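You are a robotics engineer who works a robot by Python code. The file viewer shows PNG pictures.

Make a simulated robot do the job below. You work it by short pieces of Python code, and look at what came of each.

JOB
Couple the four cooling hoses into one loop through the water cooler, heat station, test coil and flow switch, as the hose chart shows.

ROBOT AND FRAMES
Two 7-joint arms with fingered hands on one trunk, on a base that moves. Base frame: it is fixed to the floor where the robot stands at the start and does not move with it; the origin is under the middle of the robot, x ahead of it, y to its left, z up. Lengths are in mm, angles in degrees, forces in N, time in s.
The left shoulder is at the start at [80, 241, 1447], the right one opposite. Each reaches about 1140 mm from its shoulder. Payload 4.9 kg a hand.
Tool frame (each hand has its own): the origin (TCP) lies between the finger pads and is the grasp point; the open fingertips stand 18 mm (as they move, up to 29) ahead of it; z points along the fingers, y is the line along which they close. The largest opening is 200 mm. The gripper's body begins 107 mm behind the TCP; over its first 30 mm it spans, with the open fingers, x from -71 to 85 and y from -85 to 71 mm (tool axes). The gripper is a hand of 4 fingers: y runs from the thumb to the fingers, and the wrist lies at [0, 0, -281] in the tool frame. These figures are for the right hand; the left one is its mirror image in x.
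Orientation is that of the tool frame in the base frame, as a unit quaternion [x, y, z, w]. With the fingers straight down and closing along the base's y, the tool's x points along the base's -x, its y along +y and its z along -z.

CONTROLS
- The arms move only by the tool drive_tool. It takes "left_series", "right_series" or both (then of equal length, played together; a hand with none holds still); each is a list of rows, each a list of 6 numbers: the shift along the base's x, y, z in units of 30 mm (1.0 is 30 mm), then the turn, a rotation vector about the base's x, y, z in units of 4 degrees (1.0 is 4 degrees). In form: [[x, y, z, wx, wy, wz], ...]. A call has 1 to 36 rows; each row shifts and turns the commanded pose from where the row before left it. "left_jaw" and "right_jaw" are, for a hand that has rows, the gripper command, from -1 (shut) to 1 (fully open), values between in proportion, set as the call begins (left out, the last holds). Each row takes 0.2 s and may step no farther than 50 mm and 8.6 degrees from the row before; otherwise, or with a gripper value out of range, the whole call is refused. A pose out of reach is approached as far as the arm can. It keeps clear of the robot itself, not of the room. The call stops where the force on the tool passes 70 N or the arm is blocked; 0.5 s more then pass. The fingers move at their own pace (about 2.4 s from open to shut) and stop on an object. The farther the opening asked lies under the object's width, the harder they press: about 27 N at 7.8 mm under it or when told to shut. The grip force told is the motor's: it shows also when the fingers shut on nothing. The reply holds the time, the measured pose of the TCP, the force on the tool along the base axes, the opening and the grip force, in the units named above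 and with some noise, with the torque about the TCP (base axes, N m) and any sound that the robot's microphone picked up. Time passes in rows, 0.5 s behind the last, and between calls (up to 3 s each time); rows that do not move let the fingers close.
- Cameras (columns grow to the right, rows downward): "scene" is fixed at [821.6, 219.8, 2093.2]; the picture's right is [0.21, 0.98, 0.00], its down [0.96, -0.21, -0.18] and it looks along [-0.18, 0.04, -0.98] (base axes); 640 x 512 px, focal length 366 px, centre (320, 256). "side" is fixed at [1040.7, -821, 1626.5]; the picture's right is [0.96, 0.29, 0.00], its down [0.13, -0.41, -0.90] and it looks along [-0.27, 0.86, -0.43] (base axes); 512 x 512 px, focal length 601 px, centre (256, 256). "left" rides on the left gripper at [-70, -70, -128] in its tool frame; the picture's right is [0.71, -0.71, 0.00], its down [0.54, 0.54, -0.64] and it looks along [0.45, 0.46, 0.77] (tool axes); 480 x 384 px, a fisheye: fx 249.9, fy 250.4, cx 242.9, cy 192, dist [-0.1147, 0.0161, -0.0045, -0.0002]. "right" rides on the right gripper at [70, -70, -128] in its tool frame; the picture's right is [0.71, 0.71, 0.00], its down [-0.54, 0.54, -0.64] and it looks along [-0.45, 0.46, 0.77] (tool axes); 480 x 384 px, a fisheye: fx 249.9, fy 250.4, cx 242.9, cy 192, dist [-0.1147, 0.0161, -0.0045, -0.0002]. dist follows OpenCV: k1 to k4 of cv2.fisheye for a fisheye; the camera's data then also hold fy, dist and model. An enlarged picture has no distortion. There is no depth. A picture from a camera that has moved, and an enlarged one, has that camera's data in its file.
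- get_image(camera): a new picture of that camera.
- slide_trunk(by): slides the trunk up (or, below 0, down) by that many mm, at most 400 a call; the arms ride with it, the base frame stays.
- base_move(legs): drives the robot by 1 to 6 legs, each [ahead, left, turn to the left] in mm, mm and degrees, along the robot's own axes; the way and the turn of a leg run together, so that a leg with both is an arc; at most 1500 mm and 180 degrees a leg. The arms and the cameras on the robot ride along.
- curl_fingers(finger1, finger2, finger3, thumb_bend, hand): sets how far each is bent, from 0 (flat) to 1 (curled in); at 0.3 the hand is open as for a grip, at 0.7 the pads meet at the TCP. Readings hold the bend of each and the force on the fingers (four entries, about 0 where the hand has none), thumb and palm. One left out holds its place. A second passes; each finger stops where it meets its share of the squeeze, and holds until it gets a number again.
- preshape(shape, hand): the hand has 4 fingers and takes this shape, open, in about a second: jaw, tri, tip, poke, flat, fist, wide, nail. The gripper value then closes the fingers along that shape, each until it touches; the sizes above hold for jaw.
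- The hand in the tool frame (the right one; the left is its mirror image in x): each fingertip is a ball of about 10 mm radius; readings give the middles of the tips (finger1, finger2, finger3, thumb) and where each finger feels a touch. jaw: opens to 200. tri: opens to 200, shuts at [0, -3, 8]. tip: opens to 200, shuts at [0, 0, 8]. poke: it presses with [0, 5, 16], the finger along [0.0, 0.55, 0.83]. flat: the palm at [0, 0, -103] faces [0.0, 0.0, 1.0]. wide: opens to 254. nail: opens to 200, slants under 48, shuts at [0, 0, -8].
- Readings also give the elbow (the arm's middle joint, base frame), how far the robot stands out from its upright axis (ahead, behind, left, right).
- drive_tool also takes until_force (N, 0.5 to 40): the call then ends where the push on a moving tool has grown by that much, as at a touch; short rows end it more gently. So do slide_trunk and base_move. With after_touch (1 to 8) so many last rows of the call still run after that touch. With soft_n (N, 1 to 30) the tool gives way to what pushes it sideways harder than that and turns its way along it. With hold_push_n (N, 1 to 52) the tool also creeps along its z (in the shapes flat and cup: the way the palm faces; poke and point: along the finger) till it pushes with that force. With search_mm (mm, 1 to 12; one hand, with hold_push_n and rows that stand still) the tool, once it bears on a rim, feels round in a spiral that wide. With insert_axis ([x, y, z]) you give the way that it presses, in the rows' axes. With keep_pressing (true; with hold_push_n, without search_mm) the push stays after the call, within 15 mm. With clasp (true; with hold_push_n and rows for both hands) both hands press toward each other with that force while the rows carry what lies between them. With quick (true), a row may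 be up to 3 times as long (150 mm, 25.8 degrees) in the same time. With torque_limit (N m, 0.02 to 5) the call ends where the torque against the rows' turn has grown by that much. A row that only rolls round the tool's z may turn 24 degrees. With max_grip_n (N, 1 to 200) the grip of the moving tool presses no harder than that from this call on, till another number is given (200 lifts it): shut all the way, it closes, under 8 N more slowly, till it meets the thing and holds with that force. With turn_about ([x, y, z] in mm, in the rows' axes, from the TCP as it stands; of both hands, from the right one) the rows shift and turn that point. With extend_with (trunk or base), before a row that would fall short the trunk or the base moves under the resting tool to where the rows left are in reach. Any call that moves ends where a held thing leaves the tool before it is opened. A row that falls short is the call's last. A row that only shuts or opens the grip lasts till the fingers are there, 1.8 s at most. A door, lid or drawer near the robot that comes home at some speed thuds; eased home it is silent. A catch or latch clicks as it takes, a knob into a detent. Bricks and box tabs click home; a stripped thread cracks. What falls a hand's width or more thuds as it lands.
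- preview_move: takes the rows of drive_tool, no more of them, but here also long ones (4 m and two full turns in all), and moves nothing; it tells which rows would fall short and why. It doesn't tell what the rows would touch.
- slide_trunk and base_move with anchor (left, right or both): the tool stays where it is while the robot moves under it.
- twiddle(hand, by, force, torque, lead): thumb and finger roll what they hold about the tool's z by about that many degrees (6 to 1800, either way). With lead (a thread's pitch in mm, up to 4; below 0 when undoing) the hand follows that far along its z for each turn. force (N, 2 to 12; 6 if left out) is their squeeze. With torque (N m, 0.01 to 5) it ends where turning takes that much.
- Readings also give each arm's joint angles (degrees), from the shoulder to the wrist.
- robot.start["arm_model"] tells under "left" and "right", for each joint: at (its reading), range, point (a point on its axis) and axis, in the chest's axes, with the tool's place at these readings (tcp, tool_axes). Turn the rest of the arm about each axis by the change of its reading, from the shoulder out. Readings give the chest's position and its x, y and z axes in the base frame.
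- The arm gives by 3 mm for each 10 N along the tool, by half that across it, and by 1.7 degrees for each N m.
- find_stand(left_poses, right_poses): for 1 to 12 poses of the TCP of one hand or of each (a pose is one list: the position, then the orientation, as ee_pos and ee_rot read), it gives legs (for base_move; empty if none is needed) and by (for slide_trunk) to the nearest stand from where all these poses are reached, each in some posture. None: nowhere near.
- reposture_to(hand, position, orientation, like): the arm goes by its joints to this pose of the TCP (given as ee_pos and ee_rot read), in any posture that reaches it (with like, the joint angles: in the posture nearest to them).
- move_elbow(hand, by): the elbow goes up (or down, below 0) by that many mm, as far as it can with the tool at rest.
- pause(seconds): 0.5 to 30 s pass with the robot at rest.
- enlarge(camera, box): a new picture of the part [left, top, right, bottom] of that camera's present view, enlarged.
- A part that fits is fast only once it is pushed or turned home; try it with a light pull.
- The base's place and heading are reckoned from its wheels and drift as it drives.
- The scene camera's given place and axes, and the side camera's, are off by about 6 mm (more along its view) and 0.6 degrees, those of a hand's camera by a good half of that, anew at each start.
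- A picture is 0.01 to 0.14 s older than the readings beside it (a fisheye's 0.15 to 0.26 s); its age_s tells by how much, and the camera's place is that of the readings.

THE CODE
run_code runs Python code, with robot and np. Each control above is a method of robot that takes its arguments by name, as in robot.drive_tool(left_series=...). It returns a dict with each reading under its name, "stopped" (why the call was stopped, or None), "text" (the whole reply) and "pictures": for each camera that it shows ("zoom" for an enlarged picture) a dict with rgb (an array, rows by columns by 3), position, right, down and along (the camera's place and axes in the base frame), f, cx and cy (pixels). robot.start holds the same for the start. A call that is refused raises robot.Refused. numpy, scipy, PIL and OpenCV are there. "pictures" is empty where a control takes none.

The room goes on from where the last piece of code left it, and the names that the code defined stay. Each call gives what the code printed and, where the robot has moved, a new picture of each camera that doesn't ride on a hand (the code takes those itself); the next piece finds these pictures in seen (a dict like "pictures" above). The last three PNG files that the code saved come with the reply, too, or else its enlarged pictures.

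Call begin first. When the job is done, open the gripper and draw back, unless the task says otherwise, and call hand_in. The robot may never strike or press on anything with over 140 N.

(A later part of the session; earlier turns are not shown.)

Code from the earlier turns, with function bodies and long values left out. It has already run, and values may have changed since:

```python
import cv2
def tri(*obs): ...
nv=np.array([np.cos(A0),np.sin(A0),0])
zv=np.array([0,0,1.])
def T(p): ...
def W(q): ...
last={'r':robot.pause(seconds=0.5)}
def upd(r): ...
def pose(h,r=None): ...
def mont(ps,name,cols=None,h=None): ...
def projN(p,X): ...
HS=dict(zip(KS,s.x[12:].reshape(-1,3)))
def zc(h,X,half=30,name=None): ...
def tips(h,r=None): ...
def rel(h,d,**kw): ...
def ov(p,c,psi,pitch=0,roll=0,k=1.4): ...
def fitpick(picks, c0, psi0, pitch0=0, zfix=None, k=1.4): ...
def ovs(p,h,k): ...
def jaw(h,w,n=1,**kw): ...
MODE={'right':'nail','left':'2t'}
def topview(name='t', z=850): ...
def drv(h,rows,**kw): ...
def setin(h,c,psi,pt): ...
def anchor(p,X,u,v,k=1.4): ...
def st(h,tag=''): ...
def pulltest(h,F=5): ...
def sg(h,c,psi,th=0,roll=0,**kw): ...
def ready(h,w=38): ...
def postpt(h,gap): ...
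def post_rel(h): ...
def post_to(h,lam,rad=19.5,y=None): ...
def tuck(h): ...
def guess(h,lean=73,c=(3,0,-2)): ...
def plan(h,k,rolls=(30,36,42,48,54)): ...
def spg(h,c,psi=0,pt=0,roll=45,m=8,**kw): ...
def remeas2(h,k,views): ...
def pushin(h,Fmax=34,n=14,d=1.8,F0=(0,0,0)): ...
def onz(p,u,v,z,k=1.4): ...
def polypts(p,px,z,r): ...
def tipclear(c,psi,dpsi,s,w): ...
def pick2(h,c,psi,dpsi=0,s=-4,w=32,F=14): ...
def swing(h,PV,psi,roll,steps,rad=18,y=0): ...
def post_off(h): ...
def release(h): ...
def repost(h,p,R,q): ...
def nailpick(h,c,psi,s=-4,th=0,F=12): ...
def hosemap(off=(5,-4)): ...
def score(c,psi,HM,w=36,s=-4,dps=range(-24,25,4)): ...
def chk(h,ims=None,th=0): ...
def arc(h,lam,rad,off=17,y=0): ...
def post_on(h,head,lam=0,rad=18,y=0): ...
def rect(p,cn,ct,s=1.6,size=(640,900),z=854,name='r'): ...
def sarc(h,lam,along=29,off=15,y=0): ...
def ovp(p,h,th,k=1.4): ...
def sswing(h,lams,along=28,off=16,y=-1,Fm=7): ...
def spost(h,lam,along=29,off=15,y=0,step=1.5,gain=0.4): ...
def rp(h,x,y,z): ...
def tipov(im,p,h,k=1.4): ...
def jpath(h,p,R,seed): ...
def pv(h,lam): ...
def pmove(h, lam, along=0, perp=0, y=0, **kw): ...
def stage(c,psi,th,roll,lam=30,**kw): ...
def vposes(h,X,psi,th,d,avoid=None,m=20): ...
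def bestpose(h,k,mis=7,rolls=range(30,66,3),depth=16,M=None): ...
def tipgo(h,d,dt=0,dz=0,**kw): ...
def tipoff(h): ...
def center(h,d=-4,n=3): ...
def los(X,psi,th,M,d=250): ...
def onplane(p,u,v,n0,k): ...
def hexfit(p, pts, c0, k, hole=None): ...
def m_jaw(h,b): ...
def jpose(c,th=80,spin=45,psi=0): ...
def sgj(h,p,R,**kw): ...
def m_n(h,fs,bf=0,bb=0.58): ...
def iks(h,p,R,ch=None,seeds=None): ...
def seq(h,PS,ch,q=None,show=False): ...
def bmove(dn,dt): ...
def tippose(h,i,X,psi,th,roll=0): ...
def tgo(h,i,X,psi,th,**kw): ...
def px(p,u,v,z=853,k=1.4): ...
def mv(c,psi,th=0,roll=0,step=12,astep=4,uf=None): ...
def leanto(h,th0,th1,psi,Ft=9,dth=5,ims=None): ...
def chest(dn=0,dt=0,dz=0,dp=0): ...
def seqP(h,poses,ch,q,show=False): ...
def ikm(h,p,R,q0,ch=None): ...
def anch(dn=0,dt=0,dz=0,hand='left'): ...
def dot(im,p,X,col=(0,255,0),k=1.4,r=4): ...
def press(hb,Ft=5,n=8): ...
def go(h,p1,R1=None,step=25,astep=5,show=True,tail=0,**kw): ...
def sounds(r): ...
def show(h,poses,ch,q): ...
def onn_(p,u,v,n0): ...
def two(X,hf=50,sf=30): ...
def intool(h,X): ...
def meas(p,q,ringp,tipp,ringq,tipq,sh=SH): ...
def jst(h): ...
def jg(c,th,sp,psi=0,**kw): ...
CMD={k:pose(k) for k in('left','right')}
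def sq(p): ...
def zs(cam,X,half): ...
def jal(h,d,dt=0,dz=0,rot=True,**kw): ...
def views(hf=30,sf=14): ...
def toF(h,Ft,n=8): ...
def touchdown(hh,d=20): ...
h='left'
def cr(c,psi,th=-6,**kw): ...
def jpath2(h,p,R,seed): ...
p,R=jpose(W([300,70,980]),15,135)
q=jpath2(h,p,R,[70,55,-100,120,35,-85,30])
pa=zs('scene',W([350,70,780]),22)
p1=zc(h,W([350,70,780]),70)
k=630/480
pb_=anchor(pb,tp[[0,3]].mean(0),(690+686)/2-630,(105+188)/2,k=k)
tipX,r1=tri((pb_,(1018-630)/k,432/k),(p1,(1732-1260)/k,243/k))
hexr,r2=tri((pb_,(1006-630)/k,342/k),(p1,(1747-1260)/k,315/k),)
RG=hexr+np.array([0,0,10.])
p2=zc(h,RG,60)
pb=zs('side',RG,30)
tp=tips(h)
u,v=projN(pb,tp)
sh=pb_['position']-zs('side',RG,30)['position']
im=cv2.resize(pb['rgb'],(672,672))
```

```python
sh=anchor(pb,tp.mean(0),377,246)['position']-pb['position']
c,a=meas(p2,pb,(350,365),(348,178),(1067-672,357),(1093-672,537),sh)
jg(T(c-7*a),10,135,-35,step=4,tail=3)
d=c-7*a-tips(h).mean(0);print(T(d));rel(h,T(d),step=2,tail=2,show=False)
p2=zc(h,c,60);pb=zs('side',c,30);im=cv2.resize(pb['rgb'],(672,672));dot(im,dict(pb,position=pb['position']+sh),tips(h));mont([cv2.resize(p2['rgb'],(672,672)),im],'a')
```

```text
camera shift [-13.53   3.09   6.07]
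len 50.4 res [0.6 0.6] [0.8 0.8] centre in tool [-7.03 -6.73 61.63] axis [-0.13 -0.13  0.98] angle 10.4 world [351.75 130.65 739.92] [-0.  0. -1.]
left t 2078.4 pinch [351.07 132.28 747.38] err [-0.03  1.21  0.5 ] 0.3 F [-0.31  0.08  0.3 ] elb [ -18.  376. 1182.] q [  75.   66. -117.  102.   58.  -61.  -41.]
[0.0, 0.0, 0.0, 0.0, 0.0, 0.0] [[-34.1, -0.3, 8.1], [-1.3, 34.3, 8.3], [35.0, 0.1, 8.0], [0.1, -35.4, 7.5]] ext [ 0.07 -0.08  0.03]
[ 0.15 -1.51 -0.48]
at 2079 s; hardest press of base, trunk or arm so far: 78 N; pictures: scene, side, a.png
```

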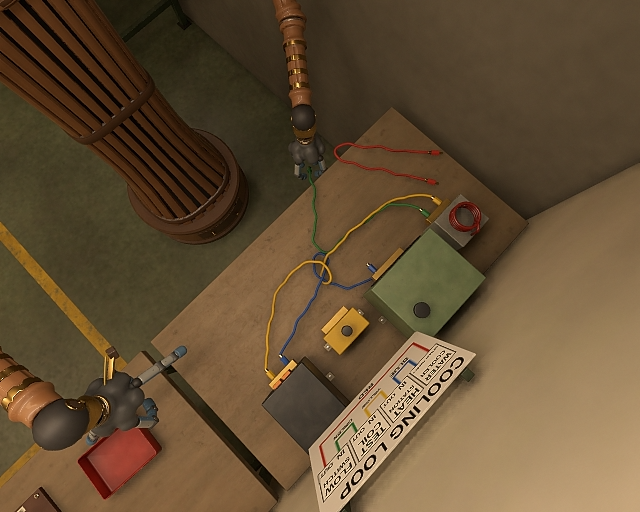

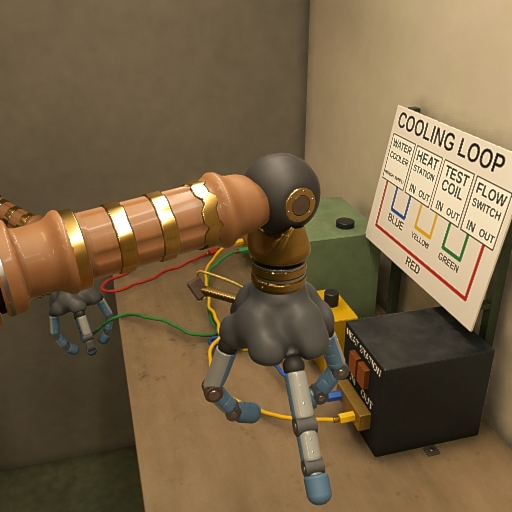

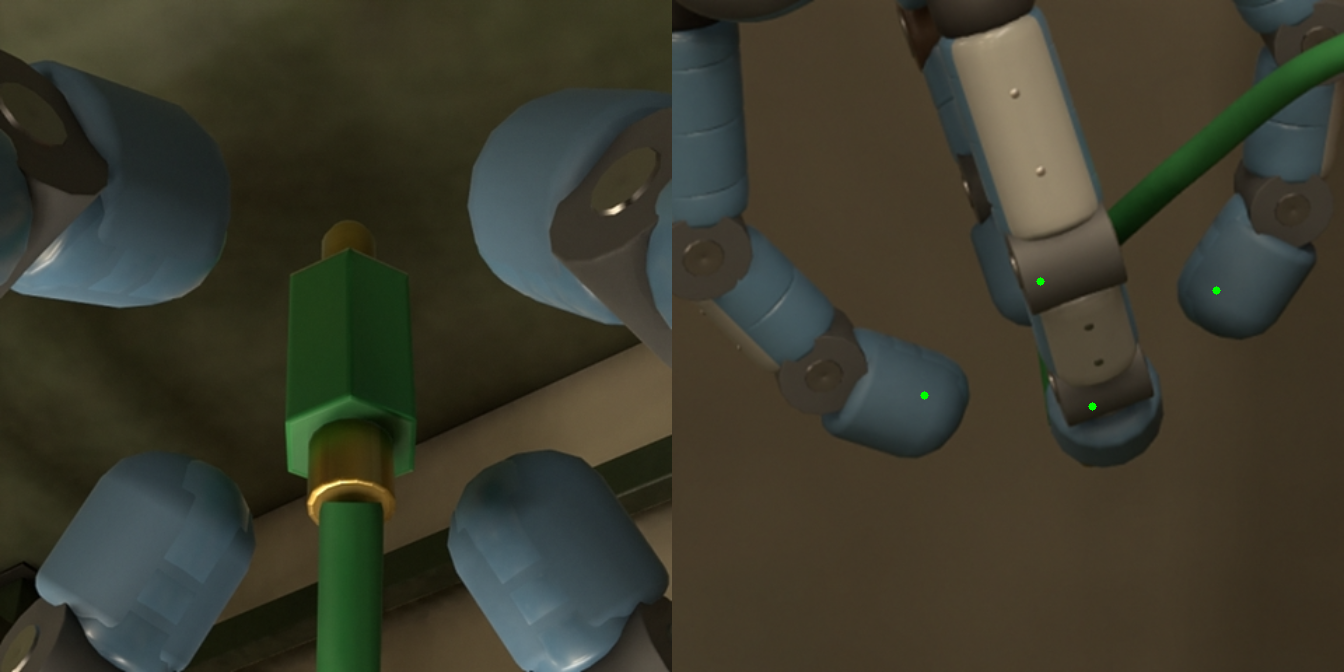

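```python
drv(h,[[0]*6]*12,left_jaw=-1,max_grip_n=5);jst(h)
drv(h,[[0]*6]*8,left_jaw=-1,max_grip_n=200);jst(h)
ims=[zc(h,tips(h).mean(0),60),zs('side',tips(h).mean(0),22)]
jg([350,110,900],15,150,-30)
jg([430,60,985],45,215,-10)
ims.append(zs('scene',tips(h).mean(0),60))
mont([cv2.resize(x['rgb'],(630,630)) for x in ims],'a')
```

```text
[3.6, 7.0, 4.4, 0.0, 7.0, 0.1] [[-15.2, -0.2, 8.7], [0.6, 18.4, 10.0], [17.4, 0.1, 8.0], [0.2, -12.3, 8.8]] ext [ 0.01 -0.09  0.06]
[20.7, 28.0, 21.3, 0.0, 28.1, 0.1] [[-13.9, -0.2, 8.1], [-0.1, 17.6, 8.2], [15.5, -0.6, 7.2], [0.2, -11.6, 8.2]] ext [-0.08 -0.03  0.16]
left t 2088.3 pinch [350.43 107.89 899.8 ] err [ 0.51  1.26 -0.63] 0.2 F [-0.96  1.1   0.1 ] elb [ -31.  412. 1263.] q [  79.   76. -109.  119.   63.  -66.  -43.]
[20.8, 28.7, 21.4, 0.0, 28.9, 0.1] [[-14.4, -0.6, 6.5], [-0.1, 17.6, 8.2], [15.5, -0.6, 7.2], [0.0, -10.8, 7.8]] ext [-0.96  1.1   0.1 ]
left t 2092.5 pinch [428.09  60.09 985.04] err [-0.07  2.54  1.44] 0.2 F [-0.75  0.49 -0.3 ] elb [ -23.  416. 1285.] q [  78.   79. -114.  129.   25.  -53.  -59.]
[21.4, 28.8, 21.5, 0.1, 28.6, 0.1] [[-14.4, -0.6, 6.5], [-0.1, 17.6, 8.2], [15.5, -0.6, 7.2], [0.0, -10.8, 7.8]] ext [-0.66  0.36 -0.31]
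at 2093 s; hardest press of base, trunk or arm so far: 78 N; pictures: scene, side, a.png
```

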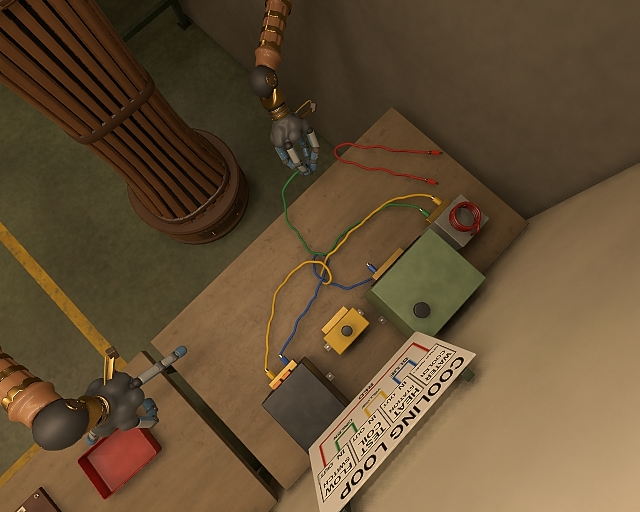

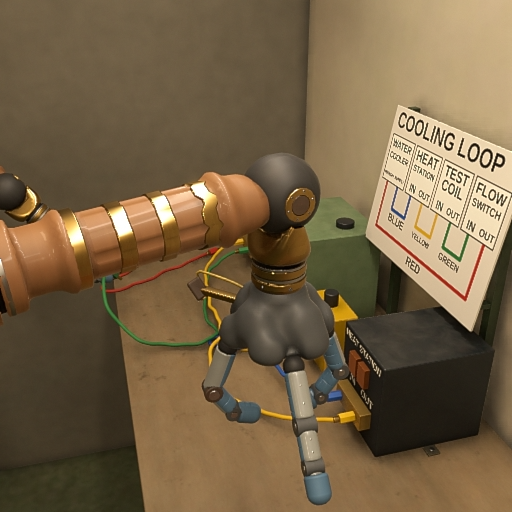

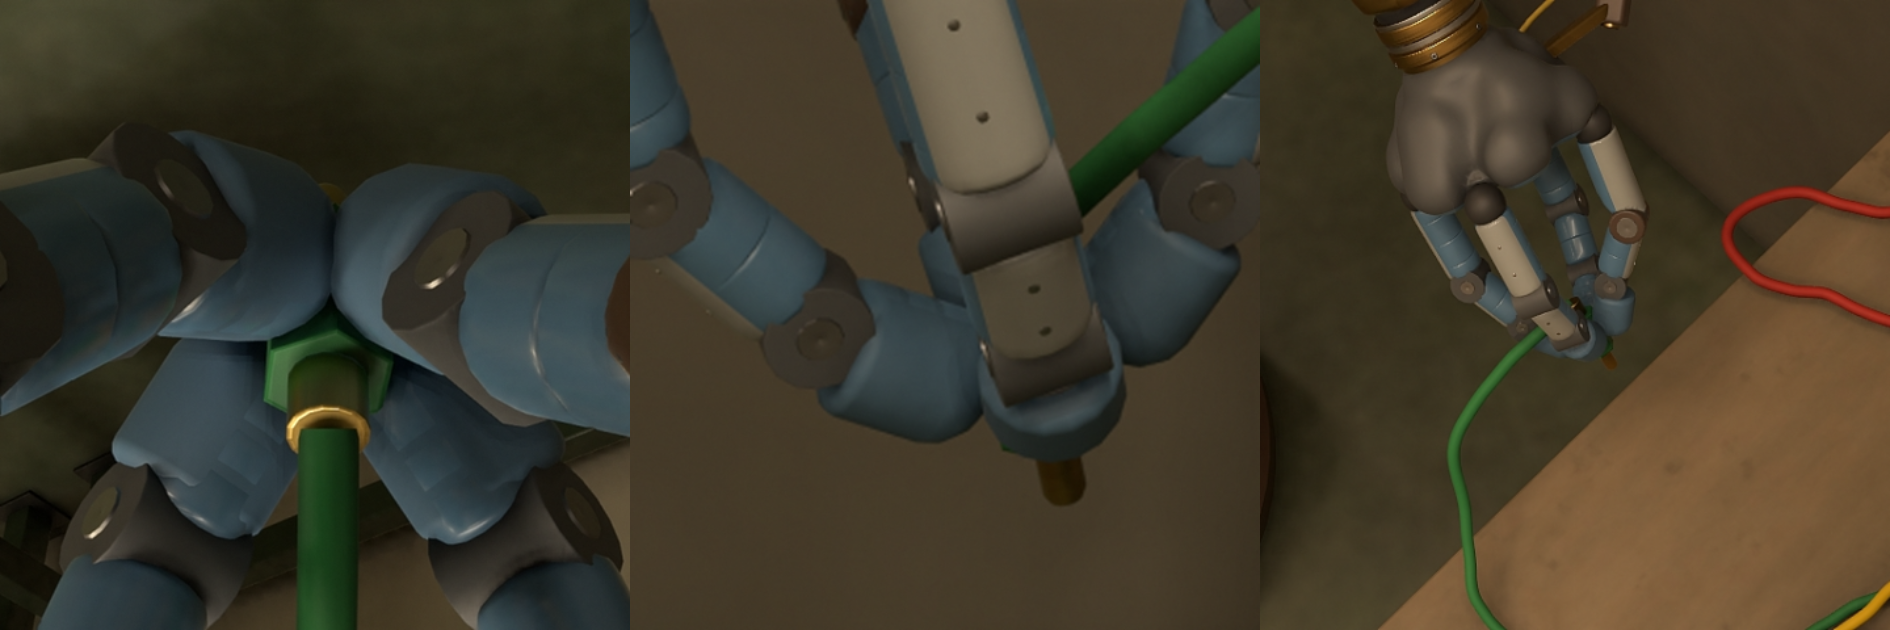

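```python
print(T(np.array(last['r']['chest position'])))
for ch in ((100,0,0),(100,-120,0),(100,-240,0),(40,-240,0),(40,-320,0)):
    print(ch)
    show('left',[jpose(W([650,-150,1000]),80,-45),jpose(HS['flowIN']-22*nv,80,-45),jpose(HS['flowOUT']-22*nv,80,-45),jpose(HS['RET']-22*nv,80,-45)],chest(*ch),[65,75,-130,105,-40,-55,-85])
```

```text
[-242.23 -239.15 1387.1 ]
(100, 0, 0)
[ 642. -150. 1001.] [  38.   72. -123.  109.  -23.  -81. -113.] 0.0 [ 294.  218. 1228.]
[ 792. -195.  908.] [  20.   66. -118.   71.  -23.  -62. -104.] 0.0 [ 327.   94. 1187.]
[ 792. -256.  908.] [  13.   65. -115.   67.  -21.  -64. -105.] 0.0 [ 333.   42. 1181.]
[792.  70. 908.] [  44.   72. -128.   77.  -37.  -49.  -90.] 0.0 [ 265.  259. 1228.]
(100, -120, 0)
[ 642. -150. 1001.] [  50.   77. -128.  113.  -28.  -73. -108.] 0.0 [ 242.  183. 1265.]
[ 792. -195.  908.] [  32.   69. -123.   77.  -28.  -58.  -99.] 0.0 [ 305.   61. 1206.]
[ 792. -256.  908.] [  26.   68. -121.   75.  -25.  -60. -102.] 0.0 [ 318.   19. 1197.]
[792.  70. 908.] [  51.   75. -131.   71.  -48.  -42.  -77.] 0.0 [ 236.  180. 1243.]
(100, -240, 0)
[ 642. -150. 1001.] [  61.   83. -132.  111.  -34.  -62. -100.] 0.0 [ 184.  123. 1304.]
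[ 792. -195.  908.] [  42.   72. -127.   77.  -35.  -51.  -92.] 0.0 [ 273.    7. 1225.]
[ 792. -256.  908.] [  38.   71. -126.   78.  -31.  -55.  -96.] 0.0 [ 290.  -24. 1217.]
[792.  70. 908.] [  52.   77. -139.   60.  -61.  -39.  -54.] 0.0 [ 230.   72. 1258.]
(40, -240, 0)
[ 642. -150. 1001.] [  56.   83. -130.  103.  -31.  -57.  -98.] 0.0 [ 155.  100. 1305.]
[ 792. -195.  908.] [  36.   71. -125.   64.  -35.  -44.  -87.] 0.0 [ 239.  -35. 1221.]
[ 792. -256.  908.] [  31.   70. -124.   65.  -30.  -48.  -91.] 0.0 [ 252.  -66. 1216.]
[792.  70. 908.] [  42.   74. -142.   43.  -64.  -36.  -40.] 0.0 [ 214.   13. 1236.]
(40, -320, 0)
[ 642. -150. 1001.] [  62.   85. -131.  100.  -38.  -50.  -92.] 0.0 [ 120.   49. 1319.]
[ 792. -195.  908.] [  41.   72. -127.   62.  -43.  -40.  -80.] 0.0 [ 220.  -83. 1226.]
[ 792. -256.  908.] [  37.   72. -126.   64.  -37.  -43.  -85.] 0.0 [ 234. -106. 1223.]
[792.  70. 908.] [  37.   65. -147.   13.  -88.  -35.   -5.] 0.6 [ 209. -114. 1169.]
at 2093 s; hardest press of base, trunk or arm so far: 78 N; pictures: none, as the robot has not moved
```

```python
CUR='flowIN'
sg('right',W([300,-680,1080]),90,0)
jg([470,0,1000],60,270)
bmove(100,-50);jst(h)
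jg([620,-200,1010],78,315)
jg([730,-195,960],78,315,step=10,tail=3)
topview('t')
X=HS[CUR]-45*nv+20*zv
pl=zc(h,HS[CUR],50);ps=zs('scene',X,22);pd=zs('side',X,40)
mont([cv2.resize(x['rgb'],(630,630)) for x in (pl,ps,pd)],'a')
```

```text
right t 2095.6 pinch [ 299.89 -682.56 1079.6 ] err [ 0.04 -2.41 -0.2 ] 0.1 F [-0.8  -0.31  0.7 ] elb [ -52. -910. 1338.] q [ 78.  83. -90. 119.  84. -93.  39.]
left t 2099.1 pinch [468.07   0.56 996.05] err [-0.23  0.5  -1.  ] 0.1 F [ 0.03 -0.5  -0.1 ] elb [  98.  358. 1322.] q [  59.   84. -125.  128.   -3.  -69.  -75.]
[21.5, 29.0, 21.3, 0.1, 28.4, 0.0] [[-14.4, -0.6, 6.5], [-0.1, 17.6, 8.2], [15.5, -0.6, 7.2], [0.0, -10.8, 7.8]] ext [ 0.03 -0.5  -0.1 ]
base [-144.82 -292.4 ] 31.8 None
[21.4, 28.9, 21.3, 0.1, 28.4, 0.1] [[-14.4, -0.6, 6.5], [-0.1, 17.6, 8.2], [15.5, -0.6, 7.2], [0.0, -10.8, 7.8]] ext [-0.19 -0.11  0.4 ]
left t 2104.1 pinch [ 619.57 -196.86 1007.93] err [0.05 0.71 0.24] 0.3 F [-0.33 -0.5  -0.1 ] elb [ 343.  130. 1329.] q [  29.   86. -133.  116.  -12.  -90.  -98.]
[21.7, 29.2, 20.9, 0.0, 28.4, 0.0] [[-14.2, -0.3, 6.8], [-0.1, 17.6, 8.2], [15.5, -0.6, 7.2], [0.0, -10.8, 7.8]] ext [-0.33 -0.5  -0.1 ]
left t 2107.4 pinch [ 727.43 -193.2   956.21] err [-2.07 -0.67 -1.46] 0.3 F [-1.14 -0.1   0.1 ] elb [ 343.  108. 1281.] q [  27.   81. -130.   96.  -14.  -74.  -99.]
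[21.7, 29.3, 20.7, 0.1, 28.1, 0.1] [[-14.2, -0.3, 6.8], [-0.1, 17.6, 8.2], [15.5, -0.6, 7.2], [0.0, -10.8, 7.8]] ext [-0.35  0.03  0.31]
at 2107 s; hardest press of base, trunk or arm so far: 78 N; pictures: scene, side, t.png, a.png
```

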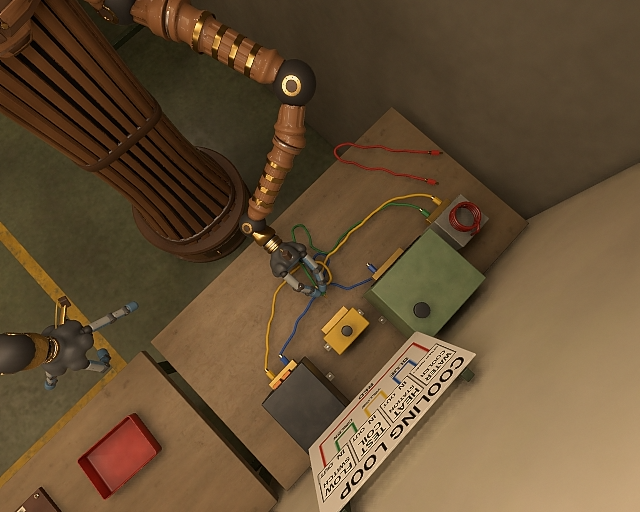

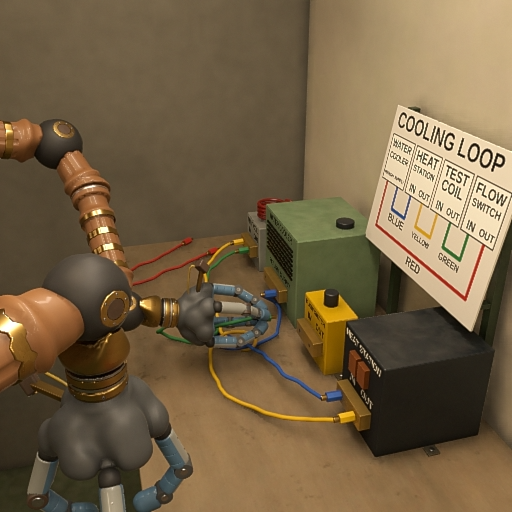

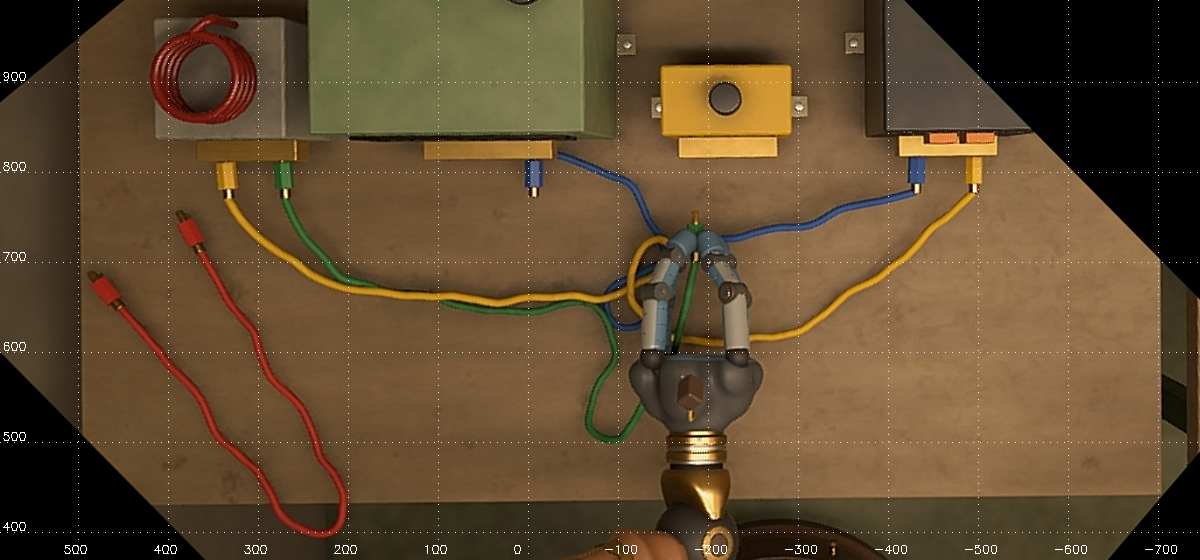

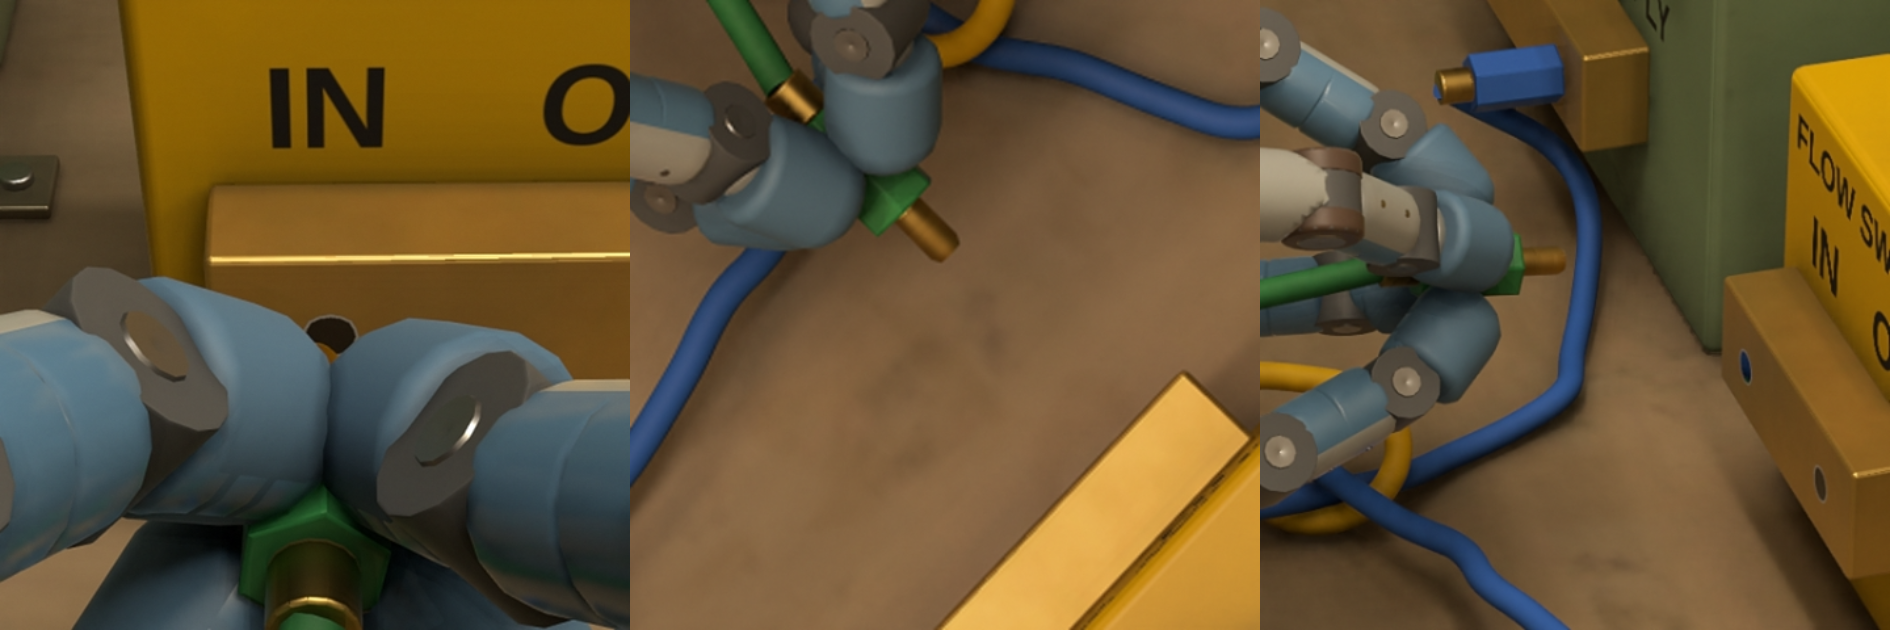

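```python
k=630/480
COR={'flow':W([822,-173,923]),'cool':W([822,92,923])}
pd_=anchor(pd,HS[CUR],1746-1260,366,k=k);ps_a=anchor(ps,COR['flow'],1184-630,372,k=k)
u,v=projN(pd_,np.array([HS['flowOUT'],COR['flow']]));print(u*k+1260,v*k)
c,psi,pt=fitpick([(ps_a,951-630,251,28),(ps_a,786-630,84,-24),(pd_,1565-1260,261,28),(pd_,1521-1260,264,14),(pd_,1385-1260,272,-24)],tips(h).mean(0)+8*nv,0,k=k)
setin(h,c,psi,pt);print(T(tips(h).mean(0)))
SHS=ps_a['position']-ps['position'];SHD=pd_['position']-pd['position']
def shf(p,s):return dict(p,position=p['position']+s)
def v2(X,sf=12,df=22): return shf(zs('scene',X,sf),SHS),shf(zs('side',X,df),SHD)
im0=[ov(ps_a,c,psi,pt,k=k),ov(pd_,c,psi,pt,k=k)]
jal(h,-35,0,12);jal(h,-12,rot=False);center(h,-10)
ps,pd=v2(HS[CUR]-22*nv)
mont([ovs(ps,h,CUR),ovs(pd,h,CUR)],'a');mont(im0,'b')
```

```text
camera shift [-4.35  3.4   2.57]
  camera shift [ 0.89 -4.45 -0.35]
[1821.03 1721.13] [482.88 276.85]
fit [ 741.07 -192.08  951.16] [-0.36 -5.6 ] res 1.42
in hand [ 0.64  5.63 22.4 ] [-0.08 -0.09  0.99] lean 85.7
[ 727.17 -194.82  957.4 ]
clear [('table', 22.3), ('b2', 65.3), ('flow', 85.5)]
tip [-37.01   0.95   9.81] (np.float64(-0.08396433507551732), np.float64(-0.16867725764297228)) F [ 0.03 -0.33  0.18] [ 332.   97. 1225.] [22.0, 29.7, 20.5, 0.0, 28.3, 0.0]
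clear [('table', 10.3), ('b2', 40.7), ('flow', 62.5)]
tip [-13.48   1.    -1.04] (np.float64(0.15449896089926346), np.float64(-0.5799801117929493)) F [-2.34 -0.37  4.07] [ 335.   81. 1217.] [22.7, 30.2, 20.3, 0.1, 28.6, 0.1]
tip [-13.5    1.12  -1.16]
tip [-10.6    1.13  -0.32]
tip [-9.36 -0.4   0.56]
at 2114 s; hardest press of base, trunk or arm so far: 78 N; pictures: scene, side, a.png, b.png
```

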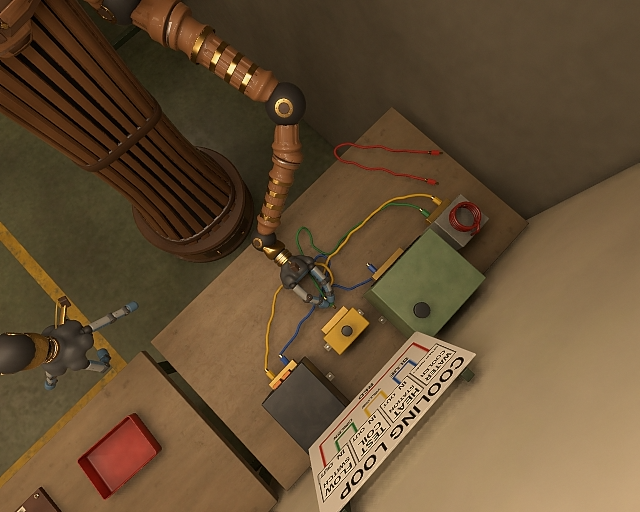

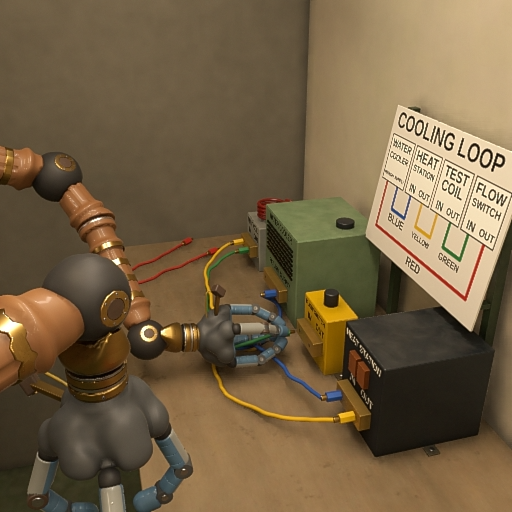

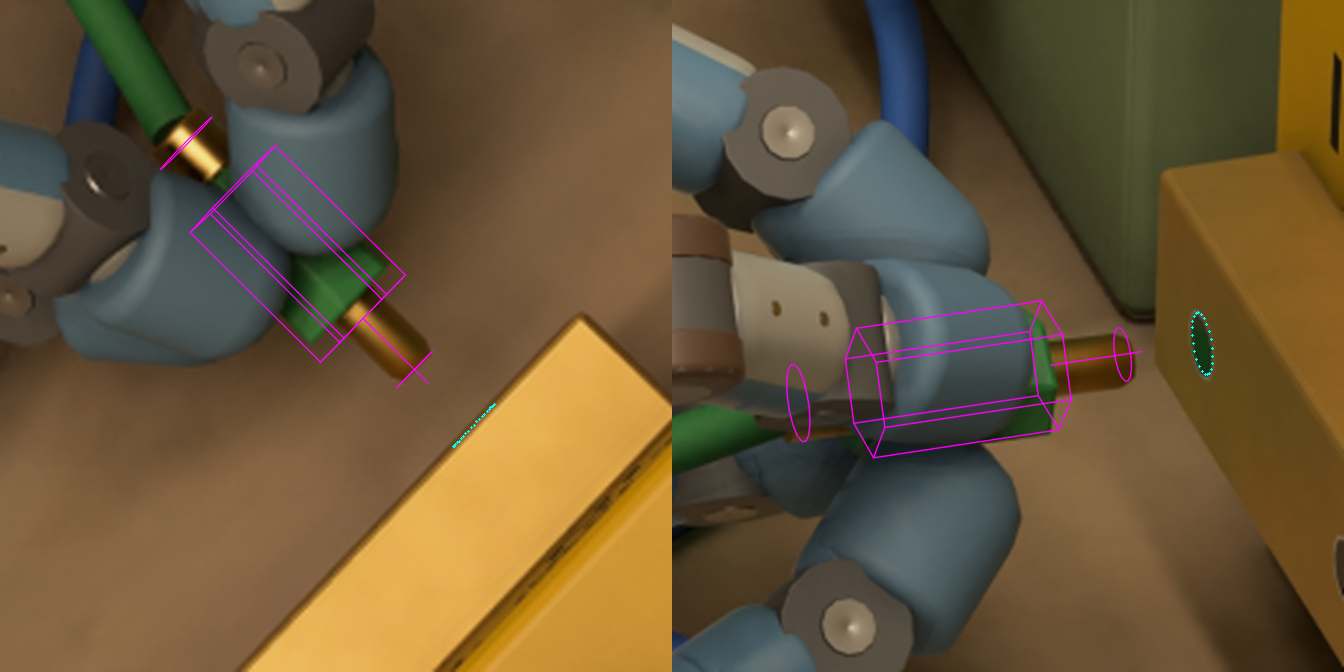

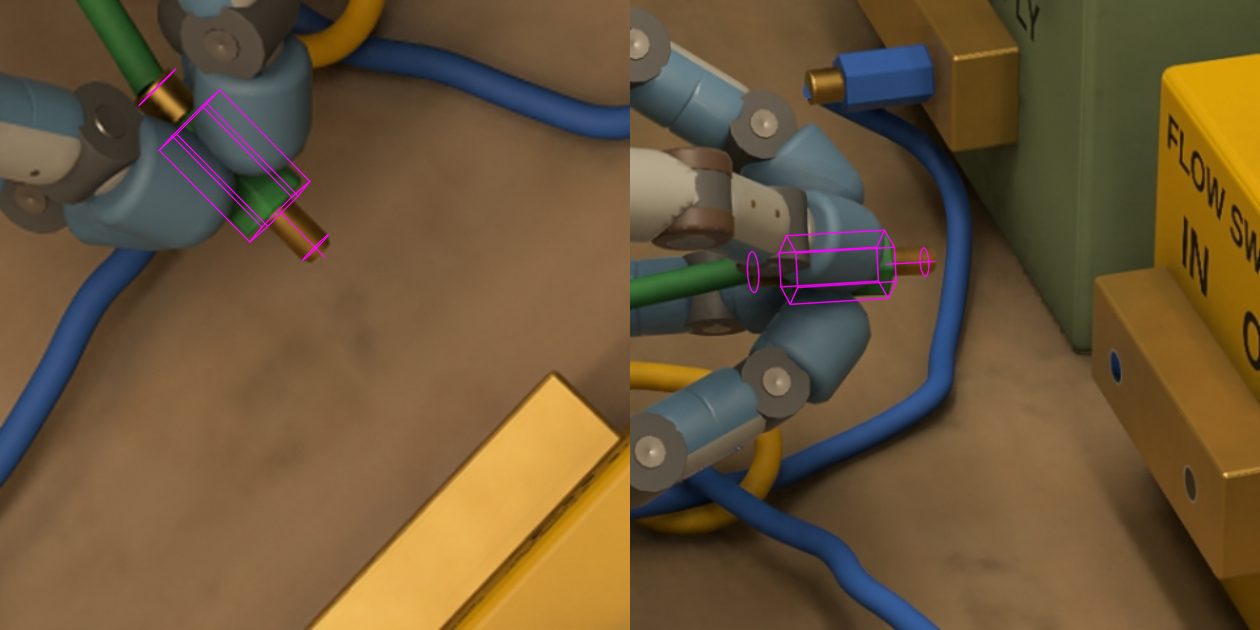

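```python
F0=T(upd(robot.pause(seconds=0.5))['left_mean force']);print(F0)
rel(h,[6,0,0.5],step=2,tail=2,show=False);print(tipoff(h))
ps,pd=v2(HS[CUR]-10*nv,9,16);ims=[ovs(pd,h,CUR)]
r=rel(h,[14,0,0],step=1,until_force=6,show=False);st(h,'in')
ps,pd=v2(HS[CUR]-10*nv,9,16)
mont([cv2.resize(x,(630,630)) for x in ims+[ps['rgb'],pd['rgb']]],'a')
```

```text
[-0.92  1.15  1.9 ]
[-2.49 -1.49  0.25]
  >> ["stopped in row 14 (left hand): the force on the tool changed by as much as was asked; the commanded pose now lies on the row's line, as far along as the tool got"]
in depth 7.0 lat [0.1 0.4] F [0.96 3.31 1.4 ] fing [22.9, 30.8, 19.5, 0.0, 27.4, 0.0] [-0.1, 17.6, 8.2] [0.0, -10.8, 7.8]
at 2119 s; hardest press of base, trunk or arm so far: 78 N; pictures: scene, side, a.png
```

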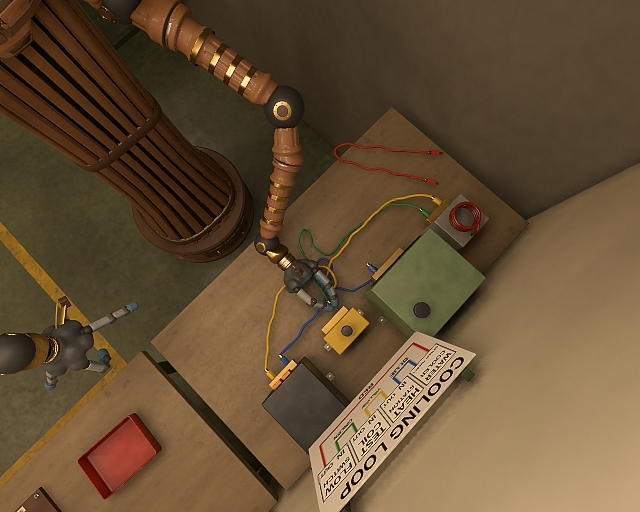

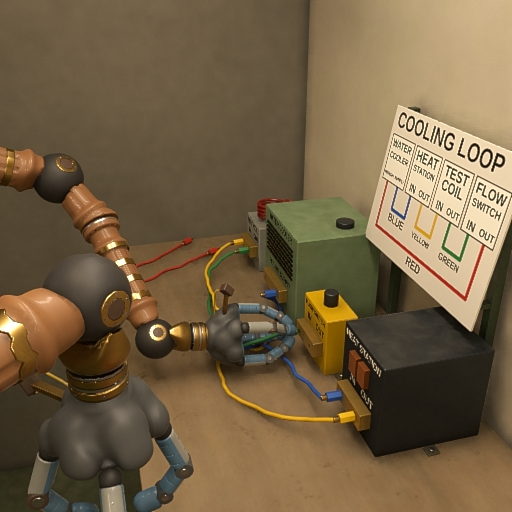

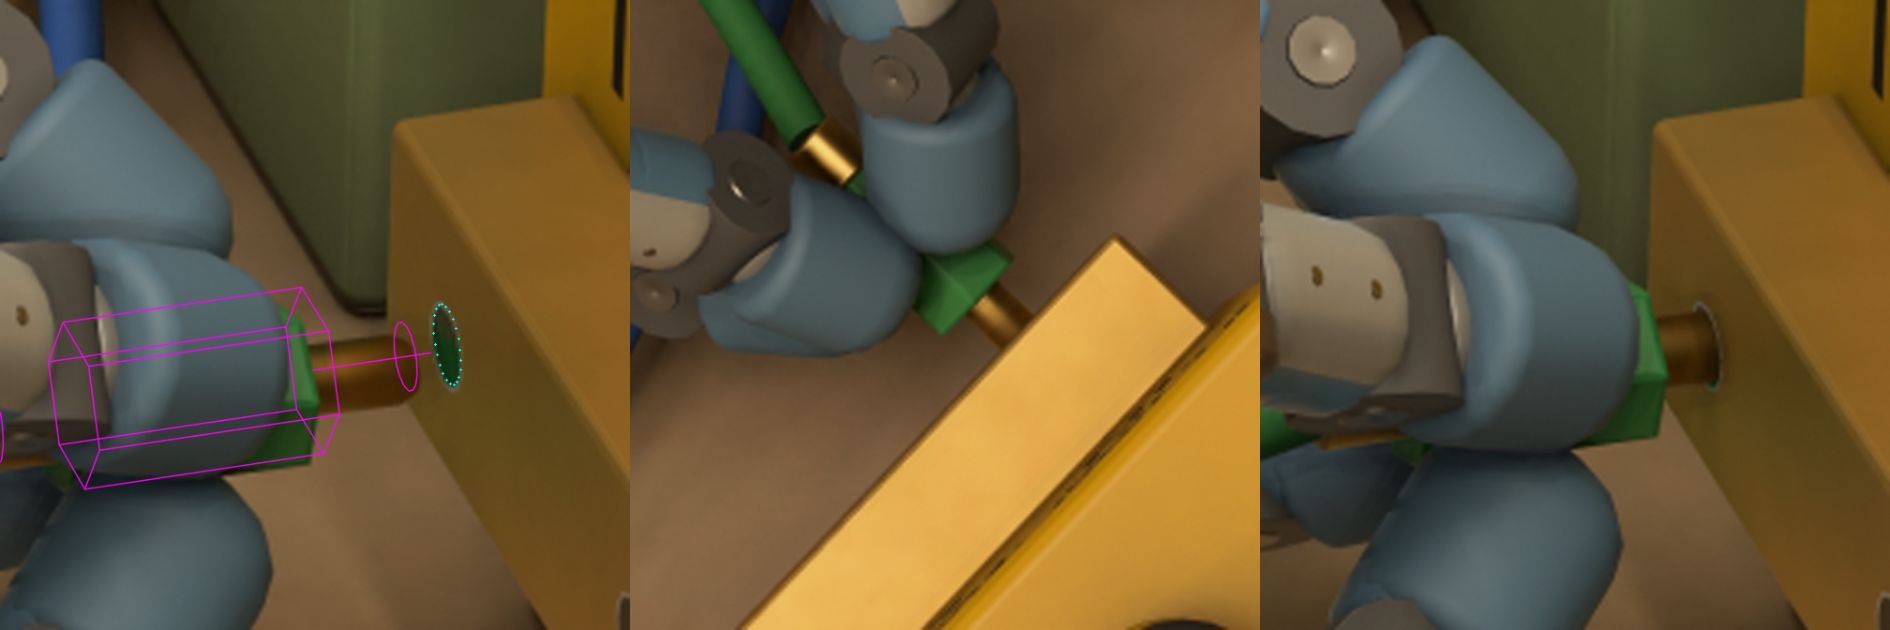

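```python
r=pushin(h,Fmax=30,n=12,F0=(0,0,2))
if 'snap' in r['text']:
    pulltest(h,7);ims=[zs('scene',HS[CUR]-8*nv,9)]
    toF(h,-17);ims.append(zs('scene',HS[CUR]-8*nv,9));toF(h,-1)
    jaw(h,46,5);jst(h)
    rel(h,[-10,0,6],step=4,until_force=5,show=False);jst(h)
    rel(h,[-4,0,55],step=5,until_force=5,show=False);jst(h)
    rel(h,[-80,30,60],step=12,until_force=5)
    ims.append(zs('scene',HS[CUR]-8*nv,9))
    mont([cv2.resize(x['rgb'],(630,630)) for x in ims],'a');topview('t')
```

```text
0 depth 7.2 lat [0.   0.35] F [-3.16  2.04  1.87] fing [23.4, 31.2, 19.8, 0.1, 28.2, 0.0] [-0.1, 17.6, 8.2] [0.0, -10.8, 7.8]
1 depth 9.5 lat [0.88 0.2 ] F [-5.57  2.28  1.88] fing [23.7, 31.1, 19.8, 0.0, 28.4, 0.0] [-0.1, 17.6, 8.2] [0.0, -10.8, 7.8]
2 depth 9.2 lat [ 0.06 -0.45] F [-7.53  1.53  2.72] fing [23.9, 31.2, 19.8, 0.0, 28.8, 0.0] [-0.1, 17.6, 8.2] [0.0, -10.8, 7.8]
3 depth 10.1 lat [0.55 1.35] F [-9.78  2.39  2.89] fing [24.3, 31.5, 19.8, 0.0, 29.0, 0.0] [-0.1, 17.6, 8.2] [0.0, -10.8, 7.8]
4 depth 9.8 lat [ 1.03 -0.9 ] F [-10.61   2.34   3.91] fing [24.6, 31.9, 19.8, 0.0, 29.4, 0.0] [-0.1, 17.6, 8.2] [0.0, -10.8, 7.8]
5 depth 11.5 lat [-0.44  0.48] F [-14.95   2.17   2.58] fing [24.9, 32.3, 20.4, 0.1, 29.8, 0.1] [-0.1, 17.6, 8.2] [0.0, -10.8, 7.8]
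6 depth 12.0 lat [-0.41  0.38] F [-17.21   1.96   3.41] fing [25.2, 32.5, 20.4, 0.1, 30.1, 0.0] [-0.1, 17.6, 8.2] [0.0, -10.8, 7.8]
7 depth 12.1 lat [ 1.51 -0.  ] F [-17.7    1.54   2.89] fing [25.2, 32.5, 20.6, 0.0, 30.3, 0.0] [-0.1, 17.6, 8.2] [0.0, -10.8, 7.8]
  >> ['heard: snap']
8 depth 15.2 lat [ 1.58 -0.11] F [-13.3    0.77   1.83] fing [24.3, 32.1, 20.4, 0.0, 29.8, 0.0] [-0.1, 17.6, 8.2] [0.0, -10.8, 7.8]
pull depth 13.8 lat [0.77 0.87] F [ 8.62 -1.1  -2.49] fing [21.4, 30.4, 19.8, 0.1, 26.6, 0.1] [-0.1, 17.6, 8.2] [0.0, -10.8, 7.8]
toF depth 16.2 lat [1.17 0.39] F [-15.71   0.81   2.71] fing [24.7, 31.9, 19.7, 0.0, 30.3, 0.1] [-0.1, 17.6, 8.2] [0.0, -10.8, 7.8]
toF depth 15.8 lat [1.31 0.69] F [-2.98 -0.55 -1.84] fing [23.0, 31.4, 19.7, 0.1, 27.7, 0.1] [-0.1, 17.6, 8.2] [0.0, -10.8, 7.8]
[0.0, 0.0, 0.0, 0.0, 0.0, 0.0] [[-33.1, -0.1, 7.7], [-0.7, 34.9, 9.0], [33.3, -1.1, 9.4], [0.6, -32.2, 7.9]] ext [-0.16 -3.87  5.76]
  >> ["stopped in row 3 (left hand): the force on the tool changed by as much as was asked; the commanded pose now lies on the row's line, as far along as the tool got"]
[0.1, 0.0, 0.1, 0.0, 0.1, 0.0] [[-33.1, -0.1, 7.7], [1.0, 36.3, 8.9], [32.3, 0.5, 9.3], [0.6, -32.2, 7.9]] ext [ 0.08 -0.05  2.6 ]
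[0.0, 0.0, 0.0, 0.0, 0.0, 0.0] [[-33.1, -0.1, 7.7], [0.2, 33.4, 8.2], [33.1, 0.4, 8.8], [0.6, -32.2, 7.9]] ext [-0.34  0.22  0.5 ]
left t 2148.2 pinch [ 709.22 -167.84 1035.77] err [-0.47  0.77  0.1 ] 0.3 F [ 0.83 -0.18  0.2 ] elb [ 324.  163. 1300.] q [  34.   83. -126.  106.  -18.  -79. -104.]
at 2148 s; hardest press of base, trunk or arm so far: 78 N; pictures: scene, side, a.png, t.png
```

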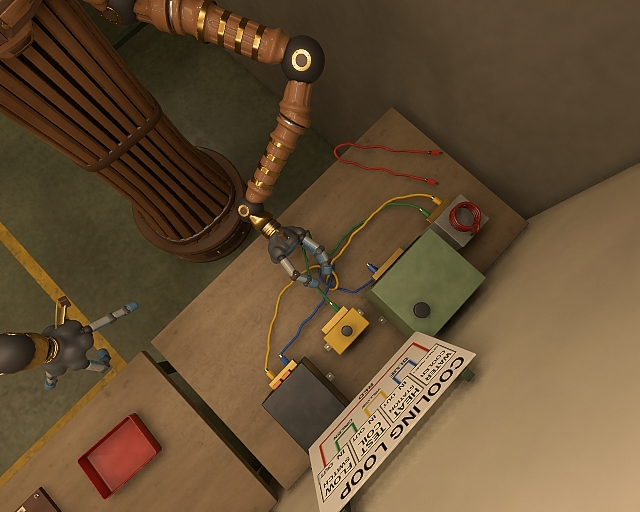

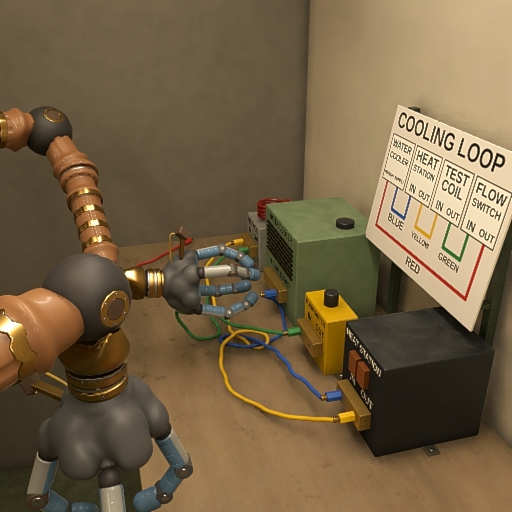

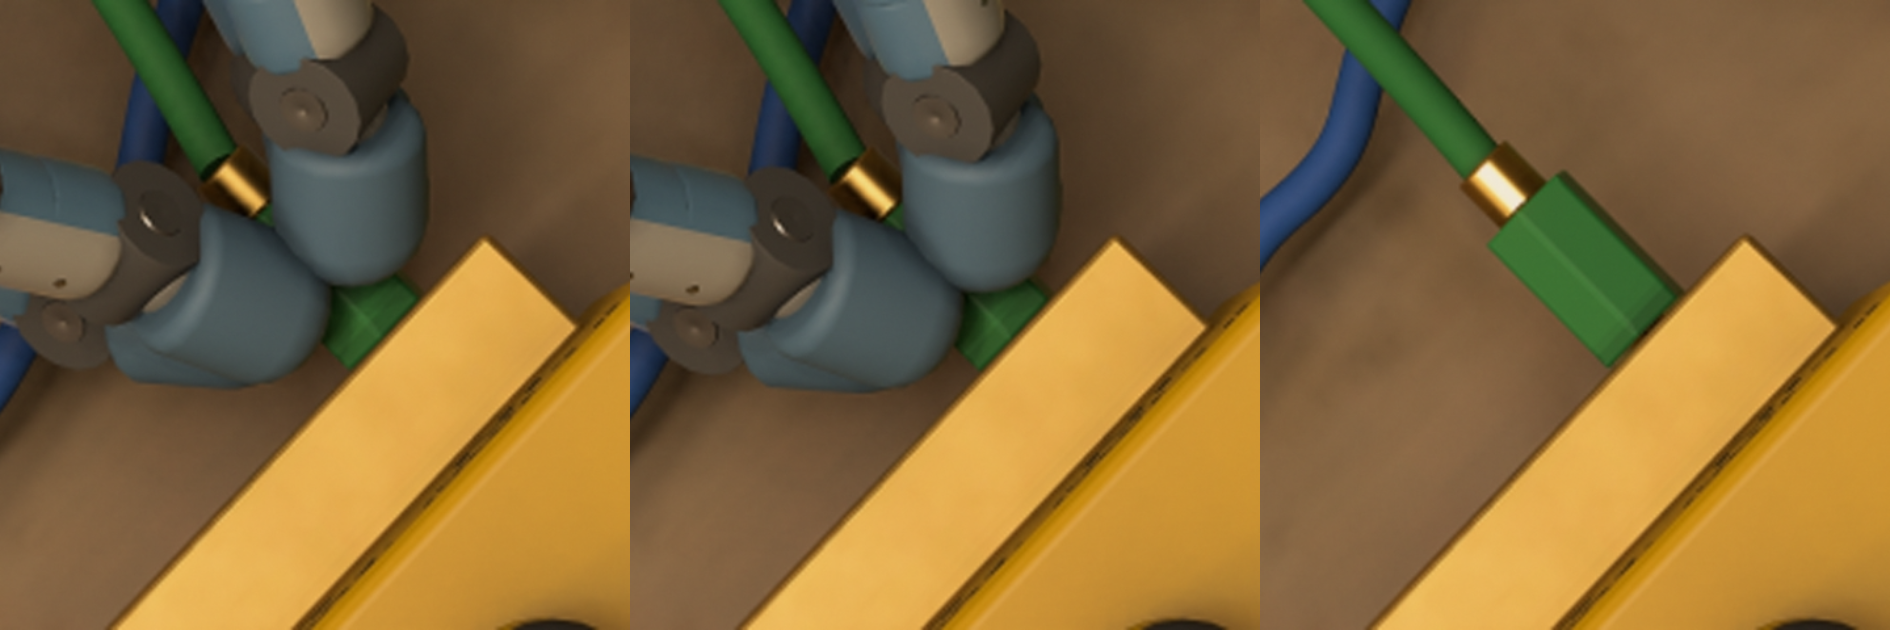

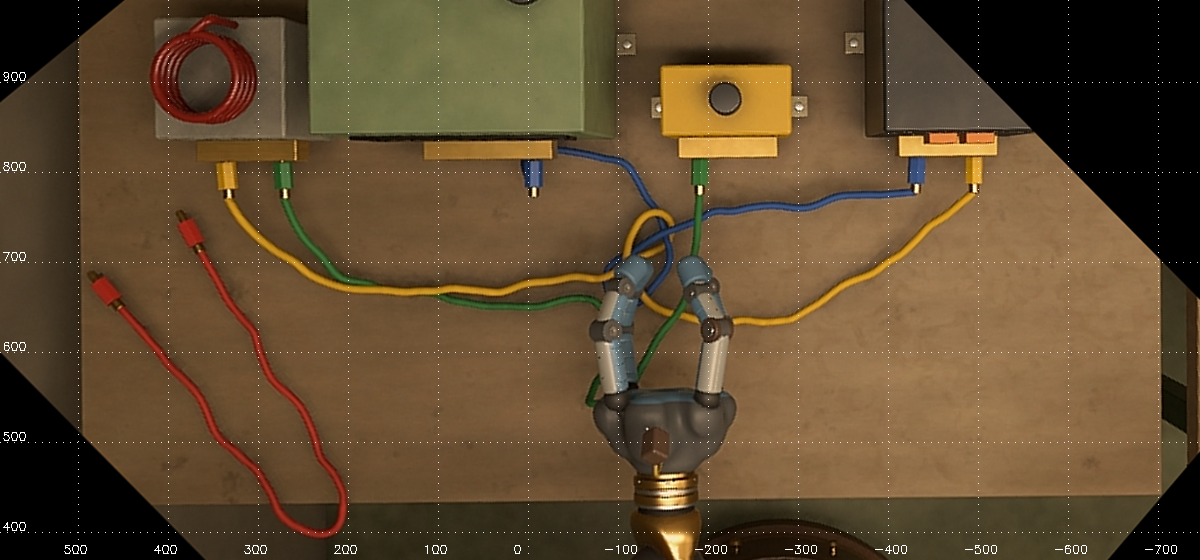

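```python
jg([620,0,1060],60,270)
bmove(-100,0)
jg([450,150,1020],25,200,0)
jg([404,232,930],5,135,15,tail=3)
X=W([404,232,852])
p1=zc(h,X,70);pd=zs('side',X,35);im=cv2.resize(p1['rgb'],(672,672));dot(im,p1,X,(0,255,255))
mont([im,cv2.resize(pd['rgb'],(672,672))],'a');topview('t')
```

```text
left t 2151.4 pinch [ 619.92    2.01 1060.37] err [0.16 2.39 0.9 ] 0.2 F [ 0.09 -0.78  0.3 ] elb [ 157.  335. 1334.] q [  66.   86. -113.  126.    8.  -60.  -88.]
[0.0, 0.0, 0.0, 0.1, 0.0, 0.0] [[-33.1, -0.1, 7.7], [0.2, 33.4, 8.2], [33.1, 0.4, 8.8], [0.6, -32.2, 7.9]] ext [ 0.09 -0.78  0.3 ]
base [-247.23 -294.22] 31.8 None
left t 2157.3 pinch [ 448.67  148.4  1021.67] err [-1.49 -0.88  1.65] 0.2 F [-0.05 -0.08 -0.6 ] elb [ -27.  372. 1303.] q [ 79.  81. -96. 115.  63. -69. -69.]
[0.0, 0.1, 0.0, 0.1, 0.0, 0.0] [[-33.1, -0.1, 7.7], [0.2, 33.4, 8.2], [33.1, 0.4, 8.8], [0.6, -32.2, 7.9]] ext [-0.05 -0.08 -0.6 ]
left t 2163.0 pinch [403.68 232.96 929.14] err [-1.06  0.94 -0.87] 0.3 F [-0.23  0.39 -0.1 ] elb [ -24.  344. 1219.] q [ 78.  69. -91.  99.  66. -88.  -8.]
[0.0, 0.0, 0.1, 0.0, 0.1, 0.0] [[-33.1, -0.1, 7.7], [0.2, 33.4, 8.2], [33.1, 0.4, 8.8], [0.6, -32.2, 7.9]] ext [-0.38 -0.22  0.19]
at 2163 s; hardest press of base, trunk or arm so far: 78 N; pictures: scene, side, a.png, t.png
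```

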